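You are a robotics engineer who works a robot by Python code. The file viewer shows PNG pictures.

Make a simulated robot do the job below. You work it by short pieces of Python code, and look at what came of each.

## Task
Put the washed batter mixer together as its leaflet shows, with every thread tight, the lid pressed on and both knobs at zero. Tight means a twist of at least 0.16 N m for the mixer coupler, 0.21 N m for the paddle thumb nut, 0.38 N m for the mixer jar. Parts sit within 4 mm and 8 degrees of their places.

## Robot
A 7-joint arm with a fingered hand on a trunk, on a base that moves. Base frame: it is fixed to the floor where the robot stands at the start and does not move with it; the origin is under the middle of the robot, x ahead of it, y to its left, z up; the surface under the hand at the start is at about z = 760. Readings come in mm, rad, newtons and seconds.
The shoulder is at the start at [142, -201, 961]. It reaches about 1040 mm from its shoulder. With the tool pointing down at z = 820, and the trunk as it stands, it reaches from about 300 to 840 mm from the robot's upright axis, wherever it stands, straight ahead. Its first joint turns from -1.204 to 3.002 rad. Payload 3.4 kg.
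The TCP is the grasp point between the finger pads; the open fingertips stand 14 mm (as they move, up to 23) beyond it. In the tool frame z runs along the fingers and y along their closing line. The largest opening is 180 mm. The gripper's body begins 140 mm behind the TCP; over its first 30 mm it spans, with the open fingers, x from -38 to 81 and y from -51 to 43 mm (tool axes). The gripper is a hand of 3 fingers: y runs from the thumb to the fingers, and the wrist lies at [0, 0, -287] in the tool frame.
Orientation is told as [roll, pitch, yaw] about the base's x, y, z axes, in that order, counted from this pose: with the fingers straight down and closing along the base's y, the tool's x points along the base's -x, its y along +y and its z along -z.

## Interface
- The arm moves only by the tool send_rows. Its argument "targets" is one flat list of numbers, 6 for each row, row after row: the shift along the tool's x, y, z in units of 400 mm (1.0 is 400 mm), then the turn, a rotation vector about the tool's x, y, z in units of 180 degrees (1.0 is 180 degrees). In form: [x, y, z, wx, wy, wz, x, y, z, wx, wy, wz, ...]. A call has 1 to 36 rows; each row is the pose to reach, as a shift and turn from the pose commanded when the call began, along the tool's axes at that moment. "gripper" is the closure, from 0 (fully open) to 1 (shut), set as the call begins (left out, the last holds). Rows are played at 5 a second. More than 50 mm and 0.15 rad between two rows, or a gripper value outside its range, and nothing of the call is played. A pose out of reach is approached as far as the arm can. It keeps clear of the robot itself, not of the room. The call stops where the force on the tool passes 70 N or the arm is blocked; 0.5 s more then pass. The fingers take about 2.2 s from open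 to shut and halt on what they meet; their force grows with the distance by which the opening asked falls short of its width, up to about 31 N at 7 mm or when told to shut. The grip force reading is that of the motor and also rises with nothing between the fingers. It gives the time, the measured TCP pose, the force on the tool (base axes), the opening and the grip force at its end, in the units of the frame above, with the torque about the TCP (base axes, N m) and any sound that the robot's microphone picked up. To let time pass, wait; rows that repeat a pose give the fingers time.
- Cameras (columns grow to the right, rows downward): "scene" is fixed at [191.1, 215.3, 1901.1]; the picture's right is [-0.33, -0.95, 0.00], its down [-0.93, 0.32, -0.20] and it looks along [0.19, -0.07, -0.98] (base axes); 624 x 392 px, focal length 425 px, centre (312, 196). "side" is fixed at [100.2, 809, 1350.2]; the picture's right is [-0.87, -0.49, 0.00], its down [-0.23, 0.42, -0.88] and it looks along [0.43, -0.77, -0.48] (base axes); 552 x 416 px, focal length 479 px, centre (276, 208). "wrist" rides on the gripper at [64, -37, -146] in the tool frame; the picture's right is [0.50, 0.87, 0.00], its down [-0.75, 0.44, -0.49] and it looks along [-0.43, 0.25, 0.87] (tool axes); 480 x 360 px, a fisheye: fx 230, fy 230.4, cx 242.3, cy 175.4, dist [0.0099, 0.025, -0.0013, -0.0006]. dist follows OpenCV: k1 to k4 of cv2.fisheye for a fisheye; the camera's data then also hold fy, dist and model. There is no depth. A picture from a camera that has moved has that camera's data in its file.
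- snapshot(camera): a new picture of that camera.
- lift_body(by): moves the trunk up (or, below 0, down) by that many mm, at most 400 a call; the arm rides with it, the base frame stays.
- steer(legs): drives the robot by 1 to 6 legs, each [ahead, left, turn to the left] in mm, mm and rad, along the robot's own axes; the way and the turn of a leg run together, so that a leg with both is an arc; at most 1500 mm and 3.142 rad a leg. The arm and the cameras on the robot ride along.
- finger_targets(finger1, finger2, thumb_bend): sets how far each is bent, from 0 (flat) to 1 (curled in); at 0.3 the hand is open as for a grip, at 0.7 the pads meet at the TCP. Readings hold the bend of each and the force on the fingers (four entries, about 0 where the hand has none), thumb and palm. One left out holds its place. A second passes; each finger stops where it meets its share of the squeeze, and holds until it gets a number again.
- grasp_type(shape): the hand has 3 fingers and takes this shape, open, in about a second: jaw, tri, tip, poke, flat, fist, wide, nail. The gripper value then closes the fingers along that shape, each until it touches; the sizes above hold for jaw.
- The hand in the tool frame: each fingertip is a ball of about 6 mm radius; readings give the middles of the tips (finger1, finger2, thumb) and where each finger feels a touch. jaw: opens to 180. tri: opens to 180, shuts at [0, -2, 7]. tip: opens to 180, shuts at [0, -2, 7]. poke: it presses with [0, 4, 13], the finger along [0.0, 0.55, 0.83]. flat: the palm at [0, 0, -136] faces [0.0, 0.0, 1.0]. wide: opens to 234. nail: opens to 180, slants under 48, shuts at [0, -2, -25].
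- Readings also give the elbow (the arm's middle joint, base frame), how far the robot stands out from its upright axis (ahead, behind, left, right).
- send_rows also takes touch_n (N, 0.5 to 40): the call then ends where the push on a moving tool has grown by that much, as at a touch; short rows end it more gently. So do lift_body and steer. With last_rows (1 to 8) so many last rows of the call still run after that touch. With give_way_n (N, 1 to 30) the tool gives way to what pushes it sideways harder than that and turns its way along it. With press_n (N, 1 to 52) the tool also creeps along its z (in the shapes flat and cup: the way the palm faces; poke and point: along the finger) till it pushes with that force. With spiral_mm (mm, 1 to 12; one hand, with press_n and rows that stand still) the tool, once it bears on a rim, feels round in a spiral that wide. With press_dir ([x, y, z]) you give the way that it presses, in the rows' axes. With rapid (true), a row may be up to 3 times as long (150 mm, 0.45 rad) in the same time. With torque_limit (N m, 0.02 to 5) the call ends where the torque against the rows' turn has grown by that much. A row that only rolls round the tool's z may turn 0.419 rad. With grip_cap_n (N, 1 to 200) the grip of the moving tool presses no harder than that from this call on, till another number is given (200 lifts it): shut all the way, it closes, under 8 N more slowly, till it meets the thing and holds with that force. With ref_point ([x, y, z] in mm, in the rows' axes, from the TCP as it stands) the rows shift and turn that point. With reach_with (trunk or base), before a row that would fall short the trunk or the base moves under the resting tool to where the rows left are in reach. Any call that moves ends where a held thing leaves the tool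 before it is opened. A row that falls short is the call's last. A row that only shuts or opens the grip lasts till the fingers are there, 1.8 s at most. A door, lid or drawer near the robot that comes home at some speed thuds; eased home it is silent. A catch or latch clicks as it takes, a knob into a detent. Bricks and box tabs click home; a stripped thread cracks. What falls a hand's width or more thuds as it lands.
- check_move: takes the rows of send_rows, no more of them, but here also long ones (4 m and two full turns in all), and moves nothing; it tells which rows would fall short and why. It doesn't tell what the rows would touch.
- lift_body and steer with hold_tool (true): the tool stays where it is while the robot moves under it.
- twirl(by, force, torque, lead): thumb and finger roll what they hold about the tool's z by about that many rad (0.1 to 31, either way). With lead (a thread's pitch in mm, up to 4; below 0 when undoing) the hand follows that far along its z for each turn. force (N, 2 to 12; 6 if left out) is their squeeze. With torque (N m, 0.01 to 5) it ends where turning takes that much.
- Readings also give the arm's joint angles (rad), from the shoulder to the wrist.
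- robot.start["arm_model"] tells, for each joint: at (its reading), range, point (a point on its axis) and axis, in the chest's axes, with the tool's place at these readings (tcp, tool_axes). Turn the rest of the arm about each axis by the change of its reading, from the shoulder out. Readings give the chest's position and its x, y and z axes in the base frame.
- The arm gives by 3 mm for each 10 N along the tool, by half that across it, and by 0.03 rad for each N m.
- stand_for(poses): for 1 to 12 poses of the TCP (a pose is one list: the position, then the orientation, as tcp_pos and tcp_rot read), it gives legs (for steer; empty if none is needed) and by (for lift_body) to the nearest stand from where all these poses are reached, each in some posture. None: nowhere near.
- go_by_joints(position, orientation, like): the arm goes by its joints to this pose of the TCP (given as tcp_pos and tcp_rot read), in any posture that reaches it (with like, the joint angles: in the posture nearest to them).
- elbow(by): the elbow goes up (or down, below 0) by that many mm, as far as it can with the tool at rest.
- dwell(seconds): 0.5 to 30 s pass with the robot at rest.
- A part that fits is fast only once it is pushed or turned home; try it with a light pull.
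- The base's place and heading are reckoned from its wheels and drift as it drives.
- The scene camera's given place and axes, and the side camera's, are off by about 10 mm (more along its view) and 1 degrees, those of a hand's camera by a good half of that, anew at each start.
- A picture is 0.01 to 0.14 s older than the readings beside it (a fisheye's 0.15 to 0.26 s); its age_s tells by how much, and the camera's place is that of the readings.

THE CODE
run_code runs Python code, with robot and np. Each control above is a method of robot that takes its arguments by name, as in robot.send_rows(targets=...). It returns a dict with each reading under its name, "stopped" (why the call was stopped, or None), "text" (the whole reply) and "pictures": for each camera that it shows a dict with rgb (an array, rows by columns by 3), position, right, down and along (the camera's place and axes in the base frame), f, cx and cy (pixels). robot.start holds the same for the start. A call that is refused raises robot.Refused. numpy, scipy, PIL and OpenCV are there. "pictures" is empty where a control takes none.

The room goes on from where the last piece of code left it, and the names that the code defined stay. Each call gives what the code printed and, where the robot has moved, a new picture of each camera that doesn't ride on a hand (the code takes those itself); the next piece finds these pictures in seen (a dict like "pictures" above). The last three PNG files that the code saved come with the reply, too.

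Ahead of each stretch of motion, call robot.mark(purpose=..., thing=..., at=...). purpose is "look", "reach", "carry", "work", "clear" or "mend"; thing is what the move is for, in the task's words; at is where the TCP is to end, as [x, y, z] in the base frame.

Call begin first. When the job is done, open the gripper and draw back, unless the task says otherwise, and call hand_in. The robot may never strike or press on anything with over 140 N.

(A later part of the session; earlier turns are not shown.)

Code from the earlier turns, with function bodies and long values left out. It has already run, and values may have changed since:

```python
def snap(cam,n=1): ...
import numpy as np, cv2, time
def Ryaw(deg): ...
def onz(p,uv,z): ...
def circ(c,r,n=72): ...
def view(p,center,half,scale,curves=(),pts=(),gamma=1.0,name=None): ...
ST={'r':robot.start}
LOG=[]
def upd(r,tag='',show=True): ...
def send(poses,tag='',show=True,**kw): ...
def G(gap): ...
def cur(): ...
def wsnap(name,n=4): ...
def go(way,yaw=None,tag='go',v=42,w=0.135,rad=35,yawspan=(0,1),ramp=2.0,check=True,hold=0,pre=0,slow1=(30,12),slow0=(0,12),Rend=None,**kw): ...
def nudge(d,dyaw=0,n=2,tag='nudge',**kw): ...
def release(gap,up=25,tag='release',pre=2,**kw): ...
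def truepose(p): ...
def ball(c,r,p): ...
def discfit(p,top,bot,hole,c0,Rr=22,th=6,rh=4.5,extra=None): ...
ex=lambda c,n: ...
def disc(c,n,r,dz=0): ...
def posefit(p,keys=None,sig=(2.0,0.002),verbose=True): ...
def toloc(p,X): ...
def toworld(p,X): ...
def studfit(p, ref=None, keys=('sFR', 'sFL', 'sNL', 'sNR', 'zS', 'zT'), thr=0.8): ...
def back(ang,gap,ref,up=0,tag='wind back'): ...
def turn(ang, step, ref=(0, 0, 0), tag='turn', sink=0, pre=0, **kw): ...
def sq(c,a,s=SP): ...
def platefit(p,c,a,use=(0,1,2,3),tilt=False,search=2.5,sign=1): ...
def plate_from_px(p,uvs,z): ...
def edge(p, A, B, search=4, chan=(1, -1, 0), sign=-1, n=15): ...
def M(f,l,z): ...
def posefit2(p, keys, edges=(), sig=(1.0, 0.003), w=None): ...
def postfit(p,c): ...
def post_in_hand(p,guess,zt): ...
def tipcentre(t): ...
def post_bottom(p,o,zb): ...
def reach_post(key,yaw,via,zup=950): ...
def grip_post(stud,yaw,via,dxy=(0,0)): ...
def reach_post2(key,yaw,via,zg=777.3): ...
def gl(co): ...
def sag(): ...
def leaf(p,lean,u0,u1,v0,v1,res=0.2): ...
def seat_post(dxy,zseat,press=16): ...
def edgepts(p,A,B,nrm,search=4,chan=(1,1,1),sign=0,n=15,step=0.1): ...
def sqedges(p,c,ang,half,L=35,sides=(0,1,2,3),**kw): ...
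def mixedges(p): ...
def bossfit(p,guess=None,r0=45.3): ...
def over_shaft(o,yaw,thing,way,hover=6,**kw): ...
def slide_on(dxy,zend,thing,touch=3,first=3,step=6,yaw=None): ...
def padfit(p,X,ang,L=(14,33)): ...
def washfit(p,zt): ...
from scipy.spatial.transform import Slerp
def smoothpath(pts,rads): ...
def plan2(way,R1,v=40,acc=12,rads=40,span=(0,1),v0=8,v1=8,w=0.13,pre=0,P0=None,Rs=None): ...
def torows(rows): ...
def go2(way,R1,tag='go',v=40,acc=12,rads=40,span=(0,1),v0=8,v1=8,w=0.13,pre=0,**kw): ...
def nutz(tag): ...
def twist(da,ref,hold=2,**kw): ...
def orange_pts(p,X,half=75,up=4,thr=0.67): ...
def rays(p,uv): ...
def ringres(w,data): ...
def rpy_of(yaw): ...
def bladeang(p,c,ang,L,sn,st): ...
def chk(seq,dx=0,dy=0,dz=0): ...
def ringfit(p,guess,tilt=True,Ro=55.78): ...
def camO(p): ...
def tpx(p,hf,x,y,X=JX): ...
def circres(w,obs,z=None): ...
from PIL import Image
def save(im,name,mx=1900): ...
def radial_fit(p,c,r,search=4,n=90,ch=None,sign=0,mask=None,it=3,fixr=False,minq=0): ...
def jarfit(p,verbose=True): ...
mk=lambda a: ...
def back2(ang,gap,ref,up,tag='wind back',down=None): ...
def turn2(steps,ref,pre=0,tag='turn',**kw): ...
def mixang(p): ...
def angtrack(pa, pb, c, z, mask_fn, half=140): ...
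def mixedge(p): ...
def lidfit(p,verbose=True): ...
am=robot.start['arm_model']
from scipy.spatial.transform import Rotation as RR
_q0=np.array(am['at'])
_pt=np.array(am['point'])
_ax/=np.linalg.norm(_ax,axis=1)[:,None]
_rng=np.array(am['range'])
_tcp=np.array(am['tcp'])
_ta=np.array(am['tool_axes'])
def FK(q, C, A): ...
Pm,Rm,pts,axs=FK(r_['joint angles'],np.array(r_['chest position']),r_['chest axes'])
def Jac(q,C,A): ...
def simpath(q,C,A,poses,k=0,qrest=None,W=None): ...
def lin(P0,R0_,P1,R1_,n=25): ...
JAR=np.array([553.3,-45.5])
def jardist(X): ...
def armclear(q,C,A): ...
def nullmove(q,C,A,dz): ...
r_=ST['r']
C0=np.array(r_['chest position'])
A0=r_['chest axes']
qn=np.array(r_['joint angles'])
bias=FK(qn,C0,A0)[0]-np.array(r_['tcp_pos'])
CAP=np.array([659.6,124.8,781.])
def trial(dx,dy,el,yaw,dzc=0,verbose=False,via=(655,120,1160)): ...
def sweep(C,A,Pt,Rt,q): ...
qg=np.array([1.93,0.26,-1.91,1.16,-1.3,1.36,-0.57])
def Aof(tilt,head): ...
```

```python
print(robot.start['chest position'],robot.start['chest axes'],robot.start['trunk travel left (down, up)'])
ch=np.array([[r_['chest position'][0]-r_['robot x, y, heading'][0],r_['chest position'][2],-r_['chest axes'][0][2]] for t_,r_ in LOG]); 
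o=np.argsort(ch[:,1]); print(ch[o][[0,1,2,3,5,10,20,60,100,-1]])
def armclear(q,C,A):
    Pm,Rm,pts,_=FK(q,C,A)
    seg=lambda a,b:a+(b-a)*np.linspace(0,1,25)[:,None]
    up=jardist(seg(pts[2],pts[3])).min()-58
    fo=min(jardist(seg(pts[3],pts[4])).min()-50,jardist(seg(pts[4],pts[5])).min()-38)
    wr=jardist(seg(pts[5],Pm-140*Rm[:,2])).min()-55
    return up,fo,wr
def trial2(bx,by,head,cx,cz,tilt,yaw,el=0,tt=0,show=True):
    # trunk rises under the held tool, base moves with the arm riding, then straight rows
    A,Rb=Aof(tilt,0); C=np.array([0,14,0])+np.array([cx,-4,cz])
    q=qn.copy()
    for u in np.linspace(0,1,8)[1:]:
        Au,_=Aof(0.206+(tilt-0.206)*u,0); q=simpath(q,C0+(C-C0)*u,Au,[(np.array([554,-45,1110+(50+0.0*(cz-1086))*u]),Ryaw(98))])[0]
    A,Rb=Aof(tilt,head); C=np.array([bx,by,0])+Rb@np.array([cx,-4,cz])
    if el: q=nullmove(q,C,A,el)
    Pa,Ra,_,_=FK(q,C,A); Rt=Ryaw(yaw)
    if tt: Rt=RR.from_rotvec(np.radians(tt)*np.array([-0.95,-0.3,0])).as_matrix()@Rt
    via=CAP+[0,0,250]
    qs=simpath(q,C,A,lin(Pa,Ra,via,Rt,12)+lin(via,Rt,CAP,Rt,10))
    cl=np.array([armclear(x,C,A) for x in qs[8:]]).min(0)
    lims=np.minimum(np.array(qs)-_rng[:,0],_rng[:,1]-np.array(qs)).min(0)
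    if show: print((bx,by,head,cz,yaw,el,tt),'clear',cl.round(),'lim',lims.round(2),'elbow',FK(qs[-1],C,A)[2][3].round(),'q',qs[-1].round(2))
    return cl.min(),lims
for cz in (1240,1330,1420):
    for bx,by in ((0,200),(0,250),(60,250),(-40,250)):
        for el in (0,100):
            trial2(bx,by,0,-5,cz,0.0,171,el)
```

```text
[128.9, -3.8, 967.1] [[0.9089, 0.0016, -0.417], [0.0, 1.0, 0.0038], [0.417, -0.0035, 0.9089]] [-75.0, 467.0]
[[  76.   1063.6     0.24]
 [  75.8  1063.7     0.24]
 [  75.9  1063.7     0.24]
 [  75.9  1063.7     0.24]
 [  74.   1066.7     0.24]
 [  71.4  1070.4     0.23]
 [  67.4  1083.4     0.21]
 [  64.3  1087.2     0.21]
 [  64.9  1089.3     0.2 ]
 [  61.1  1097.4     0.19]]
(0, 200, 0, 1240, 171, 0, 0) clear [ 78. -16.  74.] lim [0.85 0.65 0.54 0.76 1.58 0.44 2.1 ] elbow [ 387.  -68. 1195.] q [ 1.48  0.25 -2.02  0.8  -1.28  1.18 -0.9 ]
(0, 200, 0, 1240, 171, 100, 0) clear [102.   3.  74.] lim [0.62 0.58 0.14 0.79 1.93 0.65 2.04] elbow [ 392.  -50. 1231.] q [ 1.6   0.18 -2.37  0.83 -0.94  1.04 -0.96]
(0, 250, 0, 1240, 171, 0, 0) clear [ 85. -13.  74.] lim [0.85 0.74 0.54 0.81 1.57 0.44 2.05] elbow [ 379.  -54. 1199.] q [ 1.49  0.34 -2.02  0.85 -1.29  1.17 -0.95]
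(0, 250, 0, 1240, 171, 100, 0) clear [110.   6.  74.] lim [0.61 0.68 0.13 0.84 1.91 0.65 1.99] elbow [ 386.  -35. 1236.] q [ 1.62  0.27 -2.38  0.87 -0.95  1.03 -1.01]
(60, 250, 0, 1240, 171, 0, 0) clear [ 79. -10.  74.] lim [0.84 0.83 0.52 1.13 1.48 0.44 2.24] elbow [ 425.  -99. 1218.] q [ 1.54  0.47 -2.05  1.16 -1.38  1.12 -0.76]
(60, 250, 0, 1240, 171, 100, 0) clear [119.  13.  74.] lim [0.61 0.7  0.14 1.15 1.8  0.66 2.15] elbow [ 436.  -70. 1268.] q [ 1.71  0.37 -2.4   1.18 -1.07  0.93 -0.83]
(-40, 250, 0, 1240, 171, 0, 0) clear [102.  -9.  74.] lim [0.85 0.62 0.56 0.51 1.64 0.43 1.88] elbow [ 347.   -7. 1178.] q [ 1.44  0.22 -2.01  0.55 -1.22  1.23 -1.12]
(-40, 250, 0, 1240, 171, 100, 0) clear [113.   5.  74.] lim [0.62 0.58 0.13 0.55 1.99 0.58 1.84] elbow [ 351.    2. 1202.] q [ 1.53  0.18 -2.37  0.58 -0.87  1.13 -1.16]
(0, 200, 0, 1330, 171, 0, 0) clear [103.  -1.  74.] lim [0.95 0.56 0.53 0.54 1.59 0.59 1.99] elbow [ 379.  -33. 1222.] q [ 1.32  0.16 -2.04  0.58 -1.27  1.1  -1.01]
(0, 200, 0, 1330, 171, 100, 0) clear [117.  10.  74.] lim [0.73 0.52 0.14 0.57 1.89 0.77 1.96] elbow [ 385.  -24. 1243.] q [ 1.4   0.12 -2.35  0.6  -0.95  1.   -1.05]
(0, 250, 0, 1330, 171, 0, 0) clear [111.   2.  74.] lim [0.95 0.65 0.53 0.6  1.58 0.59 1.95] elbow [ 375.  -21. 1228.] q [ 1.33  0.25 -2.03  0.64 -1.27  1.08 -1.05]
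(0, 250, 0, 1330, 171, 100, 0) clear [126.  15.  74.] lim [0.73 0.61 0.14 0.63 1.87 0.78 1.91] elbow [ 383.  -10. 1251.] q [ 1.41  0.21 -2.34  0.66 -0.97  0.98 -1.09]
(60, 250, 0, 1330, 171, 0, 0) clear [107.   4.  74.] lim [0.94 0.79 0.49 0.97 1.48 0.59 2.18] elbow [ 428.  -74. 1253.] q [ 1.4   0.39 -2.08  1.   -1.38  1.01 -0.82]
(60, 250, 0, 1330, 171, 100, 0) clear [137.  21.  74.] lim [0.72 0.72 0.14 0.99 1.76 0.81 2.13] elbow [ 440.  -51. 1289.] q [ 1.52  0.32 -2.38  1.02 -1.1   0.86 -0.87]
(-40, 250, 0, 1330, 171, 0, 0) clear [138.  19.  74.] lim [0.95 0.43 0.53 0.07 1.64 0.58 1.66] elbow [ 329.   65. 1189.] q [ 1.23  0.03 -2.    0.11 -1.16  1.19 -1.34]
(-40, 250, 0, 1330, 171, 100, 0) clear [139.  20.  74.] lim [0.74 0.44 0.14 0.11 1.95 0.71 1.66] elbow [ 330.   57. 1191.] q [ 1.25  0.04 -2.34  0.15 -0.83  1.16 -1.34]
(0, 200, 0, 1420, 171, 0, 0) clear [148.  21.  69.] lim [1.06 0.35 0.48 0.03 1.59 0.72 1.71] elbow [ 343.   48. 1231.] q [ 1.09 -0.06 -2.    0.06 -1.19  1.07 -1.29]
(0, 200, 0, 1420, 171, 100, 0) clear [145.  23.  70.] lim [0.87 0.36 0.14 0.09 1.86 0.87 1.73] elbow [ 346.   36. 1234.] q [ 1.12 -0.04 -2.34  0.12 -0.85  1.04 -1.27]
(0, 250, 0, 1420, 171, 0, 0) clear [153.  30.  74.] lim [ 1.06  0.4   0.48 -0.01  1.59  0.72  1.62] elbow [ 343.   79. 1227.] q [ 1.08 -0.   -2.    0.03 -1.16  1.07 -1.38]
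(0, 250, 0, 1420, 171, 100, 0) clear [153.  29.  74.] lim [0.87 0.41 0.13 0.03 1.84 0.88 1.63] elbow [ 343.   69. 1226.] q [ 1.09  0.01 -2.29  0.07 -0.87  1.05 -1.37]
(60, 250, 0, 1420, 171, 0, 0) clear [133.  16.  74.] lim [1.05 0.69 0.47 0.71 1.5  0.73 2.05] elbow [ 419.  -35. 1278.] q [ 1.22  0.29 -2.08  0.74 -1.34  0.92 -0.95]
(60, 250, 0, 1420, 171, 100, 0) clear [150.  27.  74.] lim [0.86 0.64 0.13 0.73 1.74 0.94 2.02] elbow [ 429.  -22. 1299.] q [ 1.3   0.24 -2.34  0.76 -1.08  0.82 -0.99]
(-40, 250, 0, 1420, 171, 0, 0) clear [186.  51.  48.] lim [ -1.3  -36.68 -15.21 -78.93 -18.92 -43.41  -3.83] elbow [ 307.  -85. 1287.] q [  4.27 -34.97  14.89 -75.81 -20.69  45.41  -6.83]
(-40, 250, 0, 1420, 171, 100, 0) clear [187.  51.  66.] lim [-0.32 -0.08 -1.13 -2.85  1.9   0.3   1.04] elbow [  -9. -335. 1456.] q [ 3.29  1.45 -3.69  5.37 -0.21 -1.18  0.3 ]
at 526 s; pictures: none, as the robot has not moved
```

```python
def tiltR(yaw,tt,dirdeg):
    d=np.radians(dirdeg); ax=np.array([-np.sin(d),np.cos(d),0])   # wrist moves toward dirdeg
    return RR.from_rotvec(np.radians(tt)*ax).as_matrix()@Ryaw(yaw)
def trial3(bx,by,cz,yaw,tt,dd,cx=-5,tilt=0.0):
    A,Rb=Aof(tilt,0); C=np.array([0,14,0])+np.array([cx,-4,cz]); q=qn.copy()
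    for u in np.linspace(0,1,8)[1:]:
        Au,_=Aof(0.206+(tilt-0.206)*u,0); q=simpath(q,C0+(C-C0)*u,Au,[(np.array([554,-45,1110+(cz-1086)*u]),Ryaw(98))])[0]
    C=np.array([bx,by,0])+np.array([cx,-4,cz])
    Pa,Ra,_,_=FK(q,C,A); Rt=tiltR(yaw,tt,dd); via=CAP+[0,25,250]
    qs=simpath(q,C,A,lin(Pa,Ra,via,Rt,12)+lin(via,Rt,CAP,Rt,10))
    cl=np.array([armclear(x,C,A) for x in qs[8:]]).min(0)
    lims=np.minimum(np.array(qs)-_rng[:,0],_rng[:,1]-np.array(qs)).min(0)
    print((bx,by,cz,yaw,tt,dd),'clear',cl.round(),'lim',lims.round(2),'elbow',FK(qs[-1],C,A)[2][3].round(),'q',qs[-1].round(2))
for cz in (1240,1330,1400):
    for bx,by in ((0,230),(40,230)):
        for tt,dd in ((0,0),(8,110),(8,140)):
            trial3(bx,by,cz,171,tt,dd)
sc=snap('scene',8)
im=Image.fromarray(np.clip(sc['rgb'],0,255).astype(np.uint8)).resize((1872,1176),Image.LANCZOS); im.save('gb.png')
s=snap('side',16); im,o=view(s,[659.6,124.8,775],22,30,curves=[circ([659.6,124.8,784],23),circ([659.6,124.8,771],23),circ([659.6,124.8,760.3],17)],gamma=1.0); save(im,'gk1.png')
```

```text
(0, 230, 1240, 171, 0, 0) clear [ 82. -14.  74.] lim [0.76 0.71 0.54 0.8  1.57 0.27 2.07] elbow [ 383.  -60. 1197.] q [ 1.49  0.31 -2.02  0.83 -1.29  1.17 -0.93]
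(0, 230, 1240, 171, 8, 110) clear [87.  8. 86.] lim [0.75 0.65 0.47 0.83 1.48 0.26 2.2 ] elbow [ 389.  -38. 1210.] q [ 1.53  0.25 -2.09  0.86 -1.38  1.18 -0.8 ]
(0, 230, 1240, 171, 8, 140) clear [96.  1. 77.] lim [0.75 0.71 0.48 0.94 1.44 0.26 2.25] elbow [ 384.  -61. 1216.] q [ 1.54  0.31 -2.08  0.97 -1.42  1.1  -0.74]
(40, 230, 1240, 171, 0, 0) clear [ 77. -12.  74.] lim [0.75 0.76 0.53 1.02 1.51 0.27 2.21] elbow [ 415.  -92. 1211.] q [ 1.52  0.39 -2.03  1.05 -1.35  1.14 -0.79]
(40, 230, 1240, 171, 8, 110) clear [82.  7. 86.] lim [0.75 0.72 0.47 1.04 1.42 0.26 2.32] elbow [ 423.  -67. 1225.] q [ 1.57  0.32 -2.1   1.08 -1.44  1.16 -0.66]
(40, 230, 1240, 171, 8, 140) clear [91.  1. 77.] lim [0.75 0.75 0.47 1.06 1.37 0.27 2.36] elbow [ 418.  -86. 1230.] q [ 1.58  0.37 -2.1   1.17 -1.49  1.08 -0.61]
(0, 230, 1330, 171, 0, 0) clear [107.   0.  74.] lim [0.76 0.62 0.54 0.58 1.57 0.28 1.97] elbow [ 377.  -27. 1225.] q [ 1.32  0.22 -2.03  0.62 -1.28  1.09 -1.03]
(0, 230, 1330, 171, 8, 110) clear [114.  24.  86.] lim [0.76 0.56 0.46 0.62 1.48 0.27 2.12] elbow [ 382.   -7. 1236.] q [ 1.36  0.16 -2.1   0.66 -1.38  1.09 -0.88]
(0, 230, 1330, 171, 8, 140) clear [120.  16.  77.] lim [0.76 0.63 0.47 0.75 1.43 0.28 2.19] elbow [ 381.  -33. 1245.] q [ 1.38  0.23 -2.1   0.79 -1.43  1.   -0.81]
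(40, 230, 1330, 171, 0, 0) clear [103.   1.  74.] lim [0.76 0.72 0.51 0.85 1.51 0.28 2.14] elbow [ 414.  -66. 1243.] q [ 1.37  0.32 -2.05  0.88 -1.36  1.04 -0.87]
(40, 230, 1330, 171, 8, 110) clear [110.  23.  86.] lim [0.76 0.65 0.44 0.87 1.41 0.27 2.29] elbow [ 422.  -41. 1255.] q [ 1.41  0.25 -2.13  0.91 -1.46  1.06 -0.71]
(40, 230, 1330, 171, 8, 140) clear [117.  15.  77.] lim [0.76 0.7  0.44 0.97 1.35 0.28 2.35] elbow [ 419.  -61. 1262.] q [ 1.43  0.3  -2.13  1.01 -1.51  0.98 -0.65]
(0, 230, 1400, 171, 0, 0) clear [135.  16.  74.] lim [0.77 0.47 0.54 0.24 1.58 0.29 1.78] elbow [ 358.   28. 1234.] q [ 1.16  0.07 -2.01  0.27 -1.23  1.06 -1.22]
(0, 230, 1400, 171, 8, 110) clear [142.  40.  86.] lim [0.77 0.45 0.46 0.31 1.48 0.28 1.97] elbow [ 363.   39. 1244.] q [ 1.19  0.04 -2.09  0.35 -1.35  1.04 -1.04]
(0, 230, 1400, 171, 8, 140) clear [142.  28.  77.] lim [0.76 0.54 0.46 0.51 1.44 0.29 2.08] elbow [ 368.    2. 1258.] q [ 1.23  0.14 -2.09  0.55 -1.4   0.94 -0.93]
(40, 230, 1400, 171, 0, 0) clear [123.  11.  74.] lim [0.76 0.63 0.51 0.63 1.51 0.29 2.03] elbow [ 404.  -34. 1261.] q [ 1.23  0.23 -2.05  0.67 -1.33  0.98 -0.98]
(40, 230, 1400, 171, 8, 110) clear [130.  34.  86.] lim [0.76 0.57 0.43 0.66 1.41 0.29 2.2 ] elbow [ 411.  -11. 1271.] q [ 1.27  0.17 -2.13  0.7  -1.44  0.99 -0.8 ]
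(40, 230, 1400, 171, 8, 140) clear [137.  26.  77.] lim [0.76 0.63 0.43 0.78 1.36 0.29 2.27] elbow [ 411.  -34. 1280.] q [ 1.29  0.23 -2.13  0.82 -1.5   0.9  -0.73]
at 526 s; pictures: gb.png, gk1.png
```

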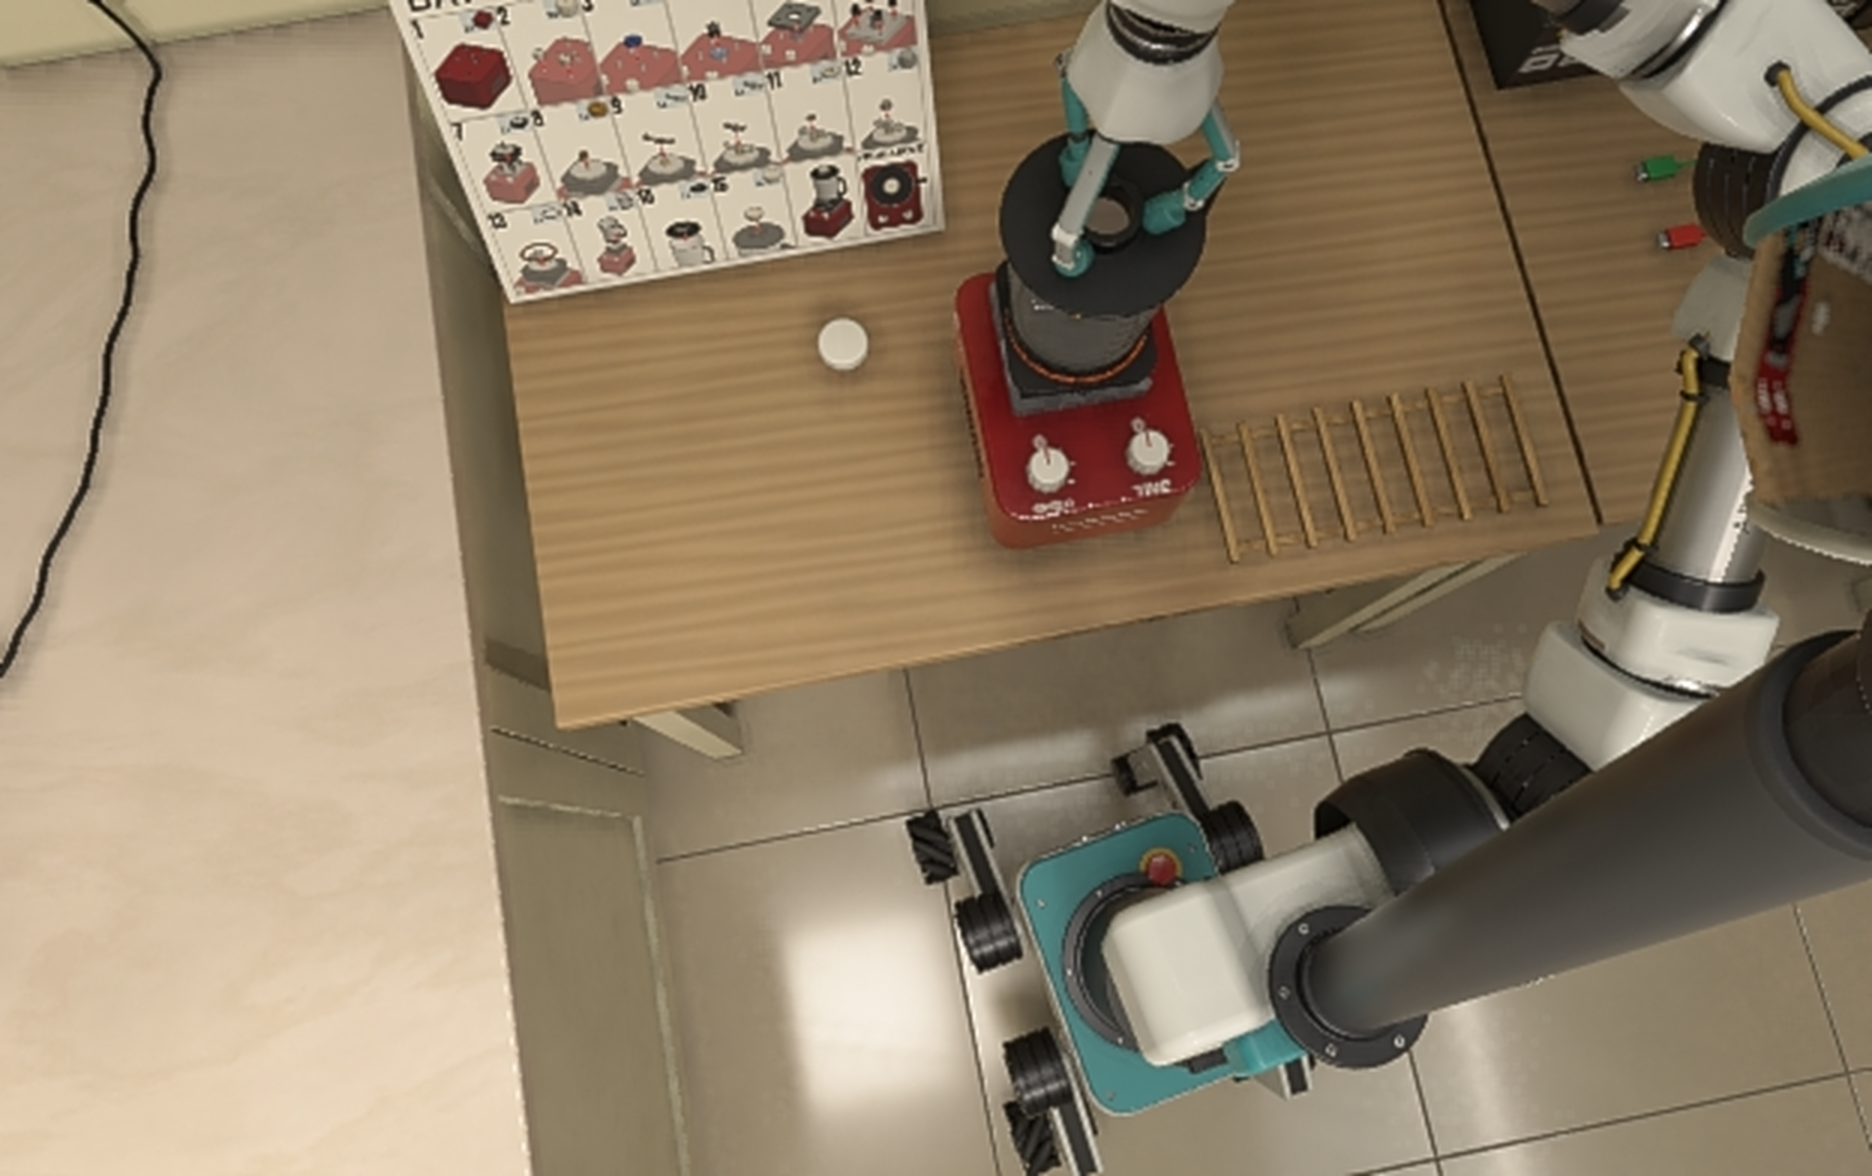

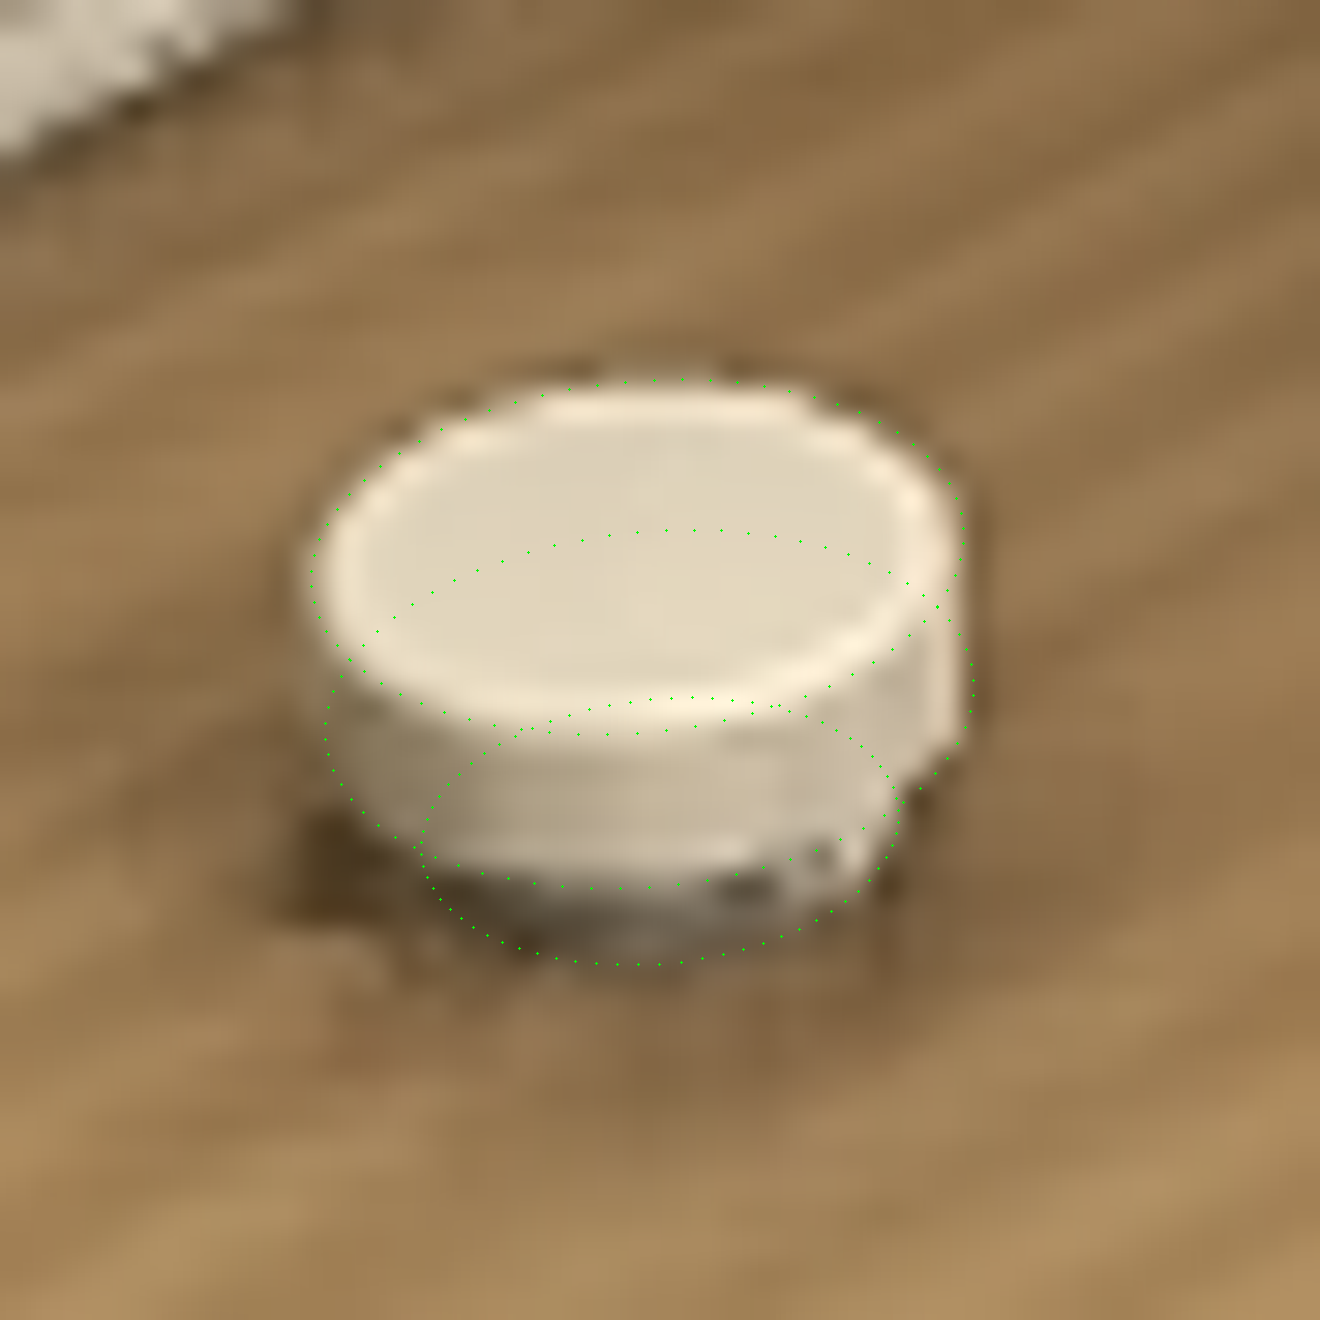

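```python
for nm,uv,z in (('cab1',(655,860),0),('cab2',(690,1170),0),('leg',(742,752),0),('leg2',(738,712),0),('wheel',(905,820),60),('counter',(480,700),900),('counter2',(528,1170),900),('tablecorner',(557,728),760)):
    print(nm,np.round(onz(sc,np.array(uv)/3-0.33,z)))
robot.mark(purpose="clear", thing="black lid", at=[554,-45,1150])
P,R=cur(); sg=sag(); print(sg)
Rn=Ryaw(98)
rows=[(P+[0,0,0.4*sg],R),(P+[0,0,0.8*sg],R),(P+[0,0,sg+1],R),(P+[0,0,sg+5],R),(P+[0,0,sg+16],R),(P+[0,0,sg+30],R),(P+[0,0,sg+40],R)]
r=send(rows,'leave lid',gripper=G(78),grip_cap_n=200)
p=wsnap('lid_done',4)
print('disc',radial_fit(p,[552.5,-45,1094],71,search=3,sign=1),'hole',radial_fit(p,[552.5,-45,1112],18.5,search=2.5,n=48,sign=1))
im,o=view(p,[554,-45,1100],150,4,gamma=0.6); save(im,'gb.png')
s=snap('side',12); im,o=view(s,[554,-45,1100],45,16,curves=[circ([553.8,-45.6,1091.5],67.7)],gamma=0.7); save(im,'gk1.png')
```

```text
cab1 [325. 579.   0.]
cab2 [-92. 656.   0.]
leg [432. 412.   0.]
leg2 [490. 400.   0.]
wheel [255. 218.  60.]
counter [424. 498. 900.]
counter2 [ 82. 556. 900.]
tablecorner [410. 480. 760.]
11.616
[leave lid] t=528.0 P=[ 555.2  -45.1 1152. ] rpy=[-0.23 -0.06 98.15] F=[-1.   0.2 -0.9] T=[0.0, 0.0, 0.01] gap=78.1 ff=0.1 stop=None
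     tips [[38.6, 23.8, 8.1], [-39.4, 22.1, 6.5], [0.2, -45.4, 7.1]] ffs [0.1, 0.0, 0.0, 0.0, 0.0, 0.0] q [ 2.54  0.42 -1.84  1.25 -0.94  1.84  0.68]
     >> joints allow a turn about the tool's z of: [2.618, -3.665]
lid_done tcp [ 555.14  -45.19 1151.86] rpy [-0.19 -0.14 98.2 ]
disc (array([ 553.12,  -44.08, 1094.  ]), np.float64(72.74701870408035), (88, 0.2)) hole (array([ 553.78,  -44.95, 1112.  ]), np.float64(19.79550105587275), (45, 0.21))
at 528 s; pictures: scene, side, gb.png, gk1.png
```

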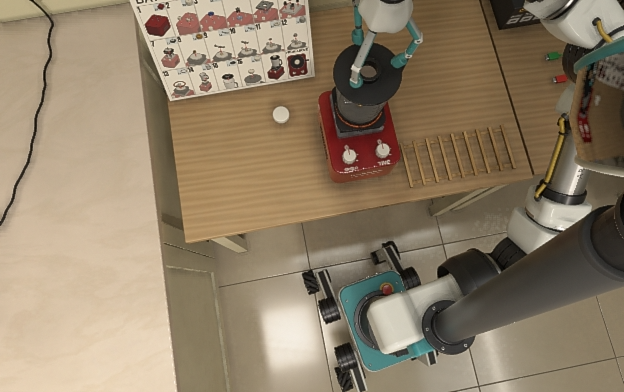

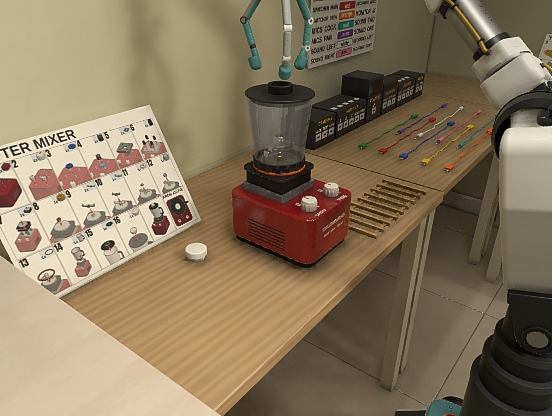

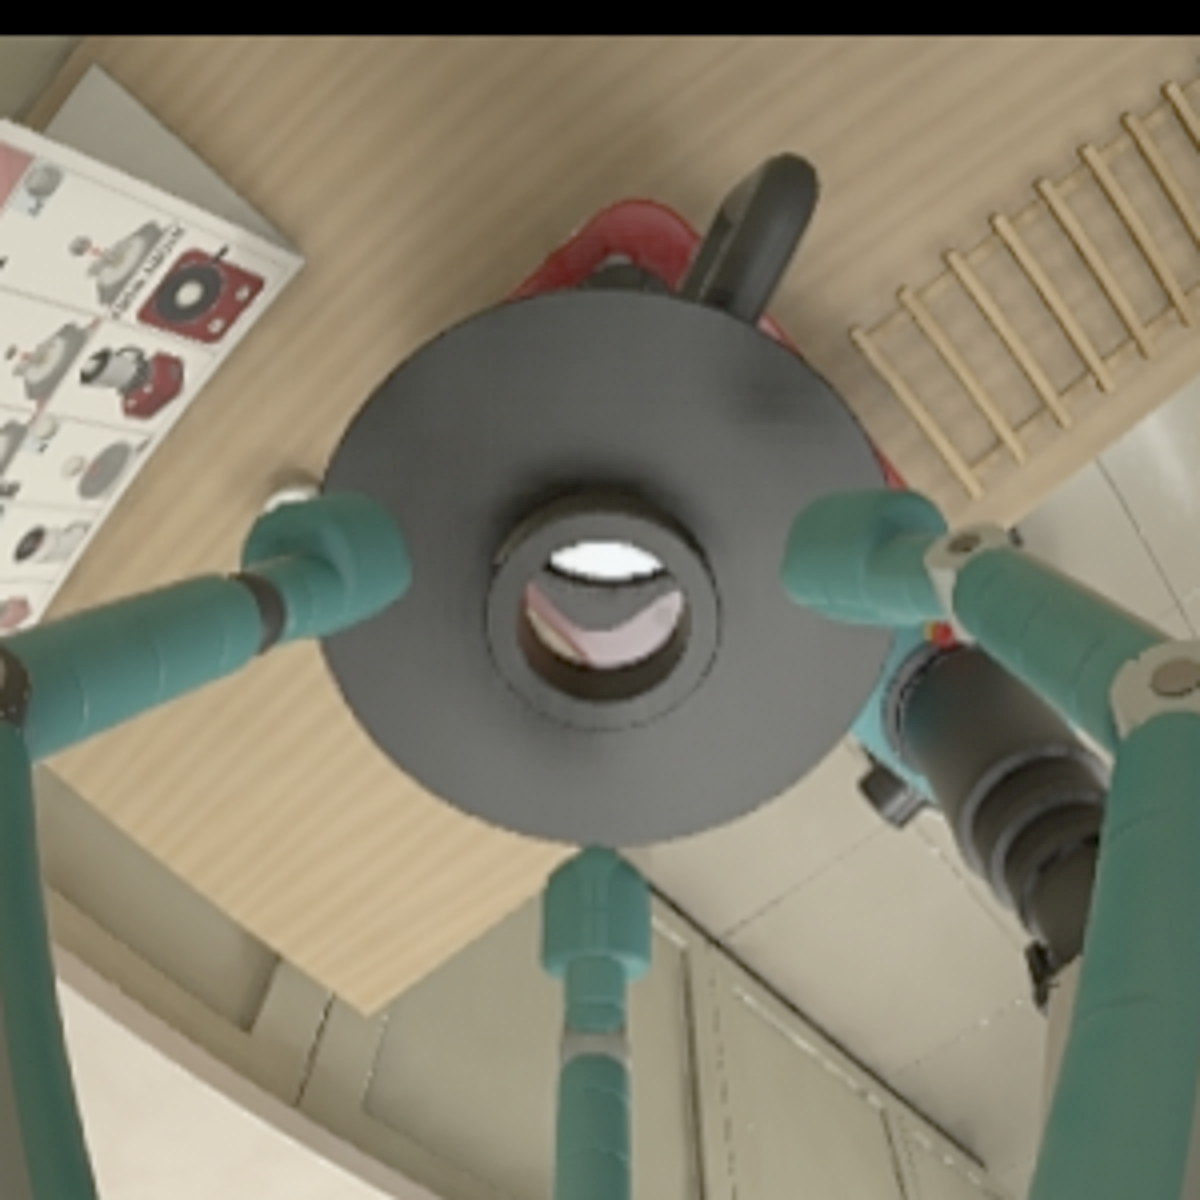

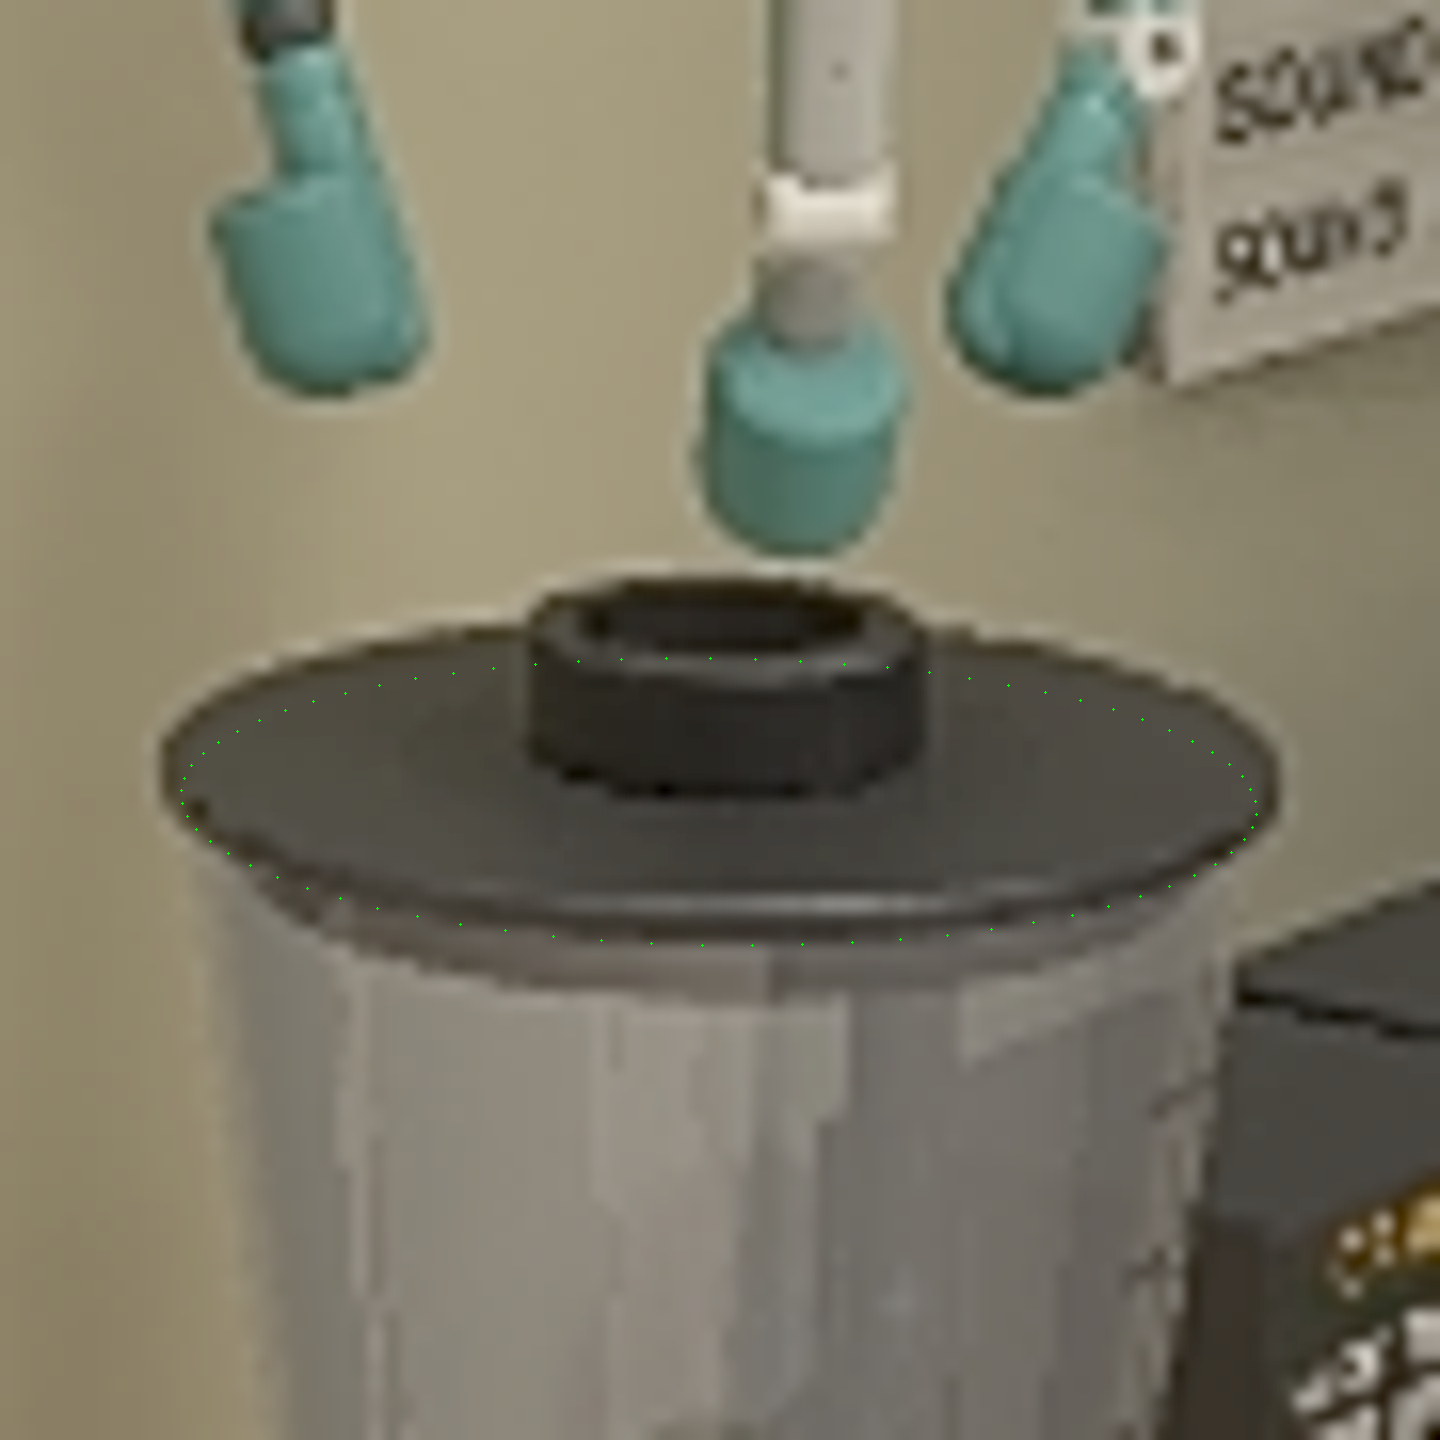

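```python
robot.mark(purpose="reach", thing="white cap", at=[660,125,785])
r=robot.lift_body(by=310,hold_tool=True); upd(r,'lift trunk'); print(r['text'])
```

```text
[lift trunk] t=533.3 P=[ 555.4  -45.5 1150.1] rpy=[-0.11 -0.06 98.15] F=[-0.2 -0.5 -0.2] T=[0.0, 0.02, -0.03] gap=78.1 ff=0.0 stop=None
     tips [[38.6, 23.8, 8.1], [-39.4, 22.1, 6.5], [0.2, -45.4, 7.1]] ffs [0.0, 0.1, 0.0, 0.0, 0.1, 0.0] q [ 1.98  0.45 -2.08  1.47 -1.17  1.3   0.73]
t: 533.3
tcp_pos: [555.4, -45.5, 1150.1]
tcp_rot: [-0.002, -0.001, 1.713]
force: [-0.2, -0.5, -0.2]
wrist_torque: [0.0, 0.02, -0.03]
finger_gap: 78.1
finger_force: 0.0
shape: jaw
bend: [0.53, 0.53, 0.52]
finger forces: [0.0, 0.1, 0.0, 0.0, 0.1, 0.0]
fingertips: [[38.6, 23.8, 8.1], [-39.4, 22.1, 6.5], [0.2, -45.4, 7.1]]
joint angles: [1.976, 0.449, -2.082, 1.473, -1.169, 1.299, 0.735]
elbow: [355.5, -328.8, 1523.9]
trunk travel left (down, up): [-502.0, 41.0]
robot x, y, heading: [0.2, 13.8, -0.002]
stands out: [659.0, 256.0, 250.0, 433.0]
chest position: [4.7, 8.4, 1396.4]
chest axes: [[1.0, -0.0002, -0.0044], [0.0002, 1.0, 0.0032], [0.0044, -0.0032, 1.0]]
at 533 s; pictures: scene, side
```

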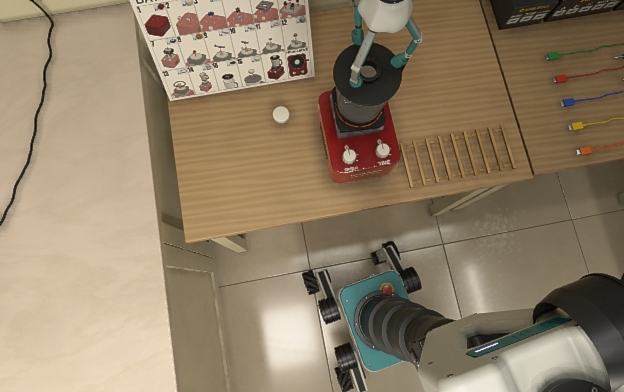

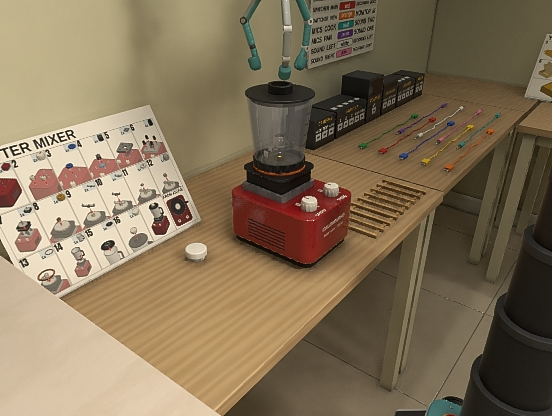

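```python
def trial4(dx,dy,yaw,tt,dd,zend=781,show=True):
    r_=ST['r']; C=np.array(r_['chest position'])+[dx,dy,0]; A=r_['chest axes']; q=np.array(r_['joint angles'])
    b=FK(q,np.array(r_['chest position']),A)[0]-np.array(r_['tcp_pos'])
    Pa,Ra,_,_=FK(q,C,A); Rt=tiltR(yaw,tt,dd); cap=np.array([CAP[0],CAP[1],zend]); via=cap-Rt[:,2]*170
    qs=simpath(q,C,A,lin(Pa,Ra,via+b,Rt,12)+lin(via+b,Rt,cap+b,Rt,10))
    cl=np.array([armclear(x,C-b,A) for x in qs]).min(0)
    lims=np.minimum(np.array(qs)-_rng[:,0],_rng[:,1]-np.array(qs)).min(0)
    print((dx,dy,yaw,tt,dd),'clear',cl.round(),'lim',lims.round(2),'elbow',FK(qs[-1],C,A)[2][3].round(),'q',qs[-1].round(2), 'bias',b.round())
for dx in (0,20,40):
    for tt,dd in ((0,0),(5,90),(5,110),(7,100)):
        trial4(dx,250,171,tt,dd)
for yw in (51,111,171): trial4(15,250,yw,5,95)
```

```text
(0, 250, 171, 0, 0) clear [129.  13.  74.] lim [1.03 0.62 0.48 0.49 1.57 0.72 1.88] elbow [ 373.    4. 1253.] q [ 1.23  0.22 -2.04  0.53 -1.26  1.01 -1.12] bias [-4.  2.  4.]
(0, 250, 171, 5, 90) clear [132.  31.  84.] lim [1.03 0.56 0.46 0.45 1.53 0.71 1.95] elbow [ 377.   25. 1254.] q [ 1.24  0.16 -2.09  0.49 -1.3   1.04 -1.05] bias [-4.  2.  4.]
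(0, 250, 171, 5, 110) clear [134.  29.  81.] lim [1.02 0.6  0.46 0.53 1.5  0.71 2.  ] elbow [ 378.   13. 1260.] q [ 1.25  0.19 -2.1   0.57 -1.33  1.   -1.  ] bias [-4.  2.  4.]
(0, 250, 171, 7, 100) clear [135.  37.  87.] lim [1.03 0.56 0.44 0.49 1.49 0.71 2.01] elbow [ 379.   26. 1259.] q [ 1.25  0.16 -2.11  0.53 -1.34  1.03 -0.99] bias [-4.  2.  4.]
(20, 250, 171, 0, 0) clear [126.  12.  74.] lim [1.02 0.68 0.48 0.65 1.54 0.72 1.98] elbow [ 393.  -20. 1265.] q [ 1.26  0.28 -2.06  0.68 -1.3   0.97 -1.02] bias [-4.  2.  4.]
(20, 250, 171, 5, 90) clear [128.  29.  84.] lim [1.02 0.63 0.45 0.62 1.5  0.71 2.05] elbow [ 398.    1. 1267.] q [ 1.27  0.22 -2.11  0.65 -1.35  1.01 -0.95] bias [-4.  2.  4.]
(20, 250, 171, 5, 110) clear [132.  28.  81.] lim [1.02 0.65 0.44 0.68 1.47 0.72 2.1 ] elbow [ 399.   -8. 1272.] q [ 1.28  0.25 -2.12  0.71 -1.38  0.97 -0.91] bias [-4.  2.  4.]
(20, 250, 171, 7, 100) clear [131.  35.  87.] lim [1.02 0.62 0.43 0.65 1.46 0.71 2.11] elbow [ 400.    4. 1271.] q [ 1.28  0.22 -2.13  0.68 -1.38  1.   -0.89] bias [-4.  2.  4.]
(40, 250, 171, 0, 0) clear [126.  13.  74.] lim [1.02 0.73 0.47 0.78 1.51 0.72 2.06] elbow [ 412.  -38. 1274.] q [ 1.28  0.33 -2.09  0.81 -1.34  0.94 -0.94] bias [-4.  2.  4.]
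(40, 250, 171, 5, 90) clear [128.  29.  84.] lim [1.02 0.67 0.43 0.75 1.47 0.72 2.14] elbow [ 418.  -17. 1277.] q [ 1.3   0.27 -2.13  0.79 -1.39  0.99 -0.86] bias [-4.  2.  4.]
(40, 250, 171, 5, 110) clear [132.  28.  81.] lim [1.02 0.69 0.42 0.8  1.44 0.72 2.18] elbow [ 418.  -24. 1282.] q [ 1.31  0.29 -2.14  0.84 -1.42  0.95 -0.82] bias [-4.  2.  4.]
(40, 250, 171, 7, 100) clear [132.  35.  87.] lim [1.02 0.66 0.41 0.77 1.43 0.71 2.2 ] elbow [ 421.  -12. 1281.] q [ 1.31  0.26 -2.15  0.81 -1.42  0.98 -0.81] bias [-4.  2.  4.]
(15, 250, 51, 5, 95) clear [138.  36.  84.] lim [1.01 0.59 0.29 0.61 1.64 0.73 1.71] elbow [ 398.   11. 1277.] q [ 1.31  0.19 -2.27  0.64 -1.18  0.96  1.12] bias [-4.  2.  4.]
(15, 250, 111, 5, 95) clear [133.  32.  84.] lim [1.02 0.61 0.38 0.6  1.57 0.72 2.3 ] elbow [ 396.    7. 1271.] q [ 1.29  0.21 -2.18  0.64 -1.27  0.98  0.08] bias [-4.  2.  4.]
(15, 250, 171, 5, 95) clear [130.  29.  84.] lim [1.02 0.62 0.45 0.6  1.5  0.71 2.04] elbow [ 393.    4. 1266.] q [ 1.27  0.22 -2.11  0.63 -1.34  1.01 -0.96] bias [-4.  2.  4.]
at 533 s; pictures: none, as the robot has not moved
```

```python
r=robot.steer(legs=[[8,250,0]]); upd(r,'steer left'); print(r['text'])
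p=wsnap('after_steer2',4)
print(mixedge(p))
print('cap',radial_fit(p,[659.6,124.8,784],23,search=6,sign=-1,n=48))
im,o=view(p,[620,60,850],170,4,curves=[circ([659.6,124.8,784],23),circ([553,-45.3,1094],70.7),circ([553,-45.3,1112],18.5)],gamma=0.7); save(im,'gb.png')
trial4(0,0,171,6,95)
```

```text
[steer left] t=535.3 P=[ 562.6  195.2 1150.2] rpy=[-0.17 -0.29 98.03] F=[-0.3 -0.9 -0.4] T=[0.01, 0.04, 0.01] gap=78.3 ff=0.0 stop=None
     tips [[38.6, 23.8, 8.1], [-39.4, 22.1, 6.5], [0.2, -45.4, 7.1]] ffs [0.0, 0.0, 0.0, 0.0, 0.0, 0.0] q [ 1.98  0.46 -2.08  1.48 -1.17  1.3   0.73]
t: 535.3
tcp_pos: [562.6, 195.2, 1150.2]
tcp_rot: [-0.003, -0.005, 1.711]
force: [-0.3, -0.9, -0.4]
wrist_torque: [0.01, 0.04, 0.01]
finger_gap: 78.3
finger_force: 0.0
shape: jaw
bend: [0.53, 0.53, 0.52]
finger forces: [0.0, 0.0, 0.0, 0.0, 0.0, 0.0]
fingertips: [[38.6, 23.8, 8.1], [-39.4, 22.1, 6.5], [0.2, -45.4, 7.1]]
joint angles: [1.976, 0.459, -2.082, 1.478, -1.171, 1.299, 0.73]
elbow: [363.7, -85.7, 1523.0]
trunk travel left (down, up): [-502.0, 40.0]
robot x, y, heading: [11.8, 262.0, -0.004]
stands out: [659.0, 265.0, 262.0, 437.0]
chest position: [12.7, 254.0, 1396.1]
chest axes: [[1.0, -0.0012, -0.0045], [0.0012, 1.0, 0.0039], [0.0044, -0.0039, 1.0]]
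after_steer2 tcp [ 562.77  195.39 1150.33] rpy [-0.21 -0.25 98.02]
[(np.float64(-6.1), np.float64(-9.38), 33, 37), (np.float64(-5.4), np.float64(-5.8), 16, 31)]
cap (array([659.48, 116.99, 784.  ]), np.float64(22.545062508472995), (48, 0.15))
(0, 0, 171, 6, 95) clear [131.  33.  86.] lim [1.03 0.57 0.45 0.53 1.5  0.71 2.02] elbow [ 386.   16. 1260.] q [ 1.25  0.17 -2.11  0.56 -1.34  1.03 -0.98] bias [-4.  3.  3.]
at 535 s; pictures: scene, side, gb.png
```

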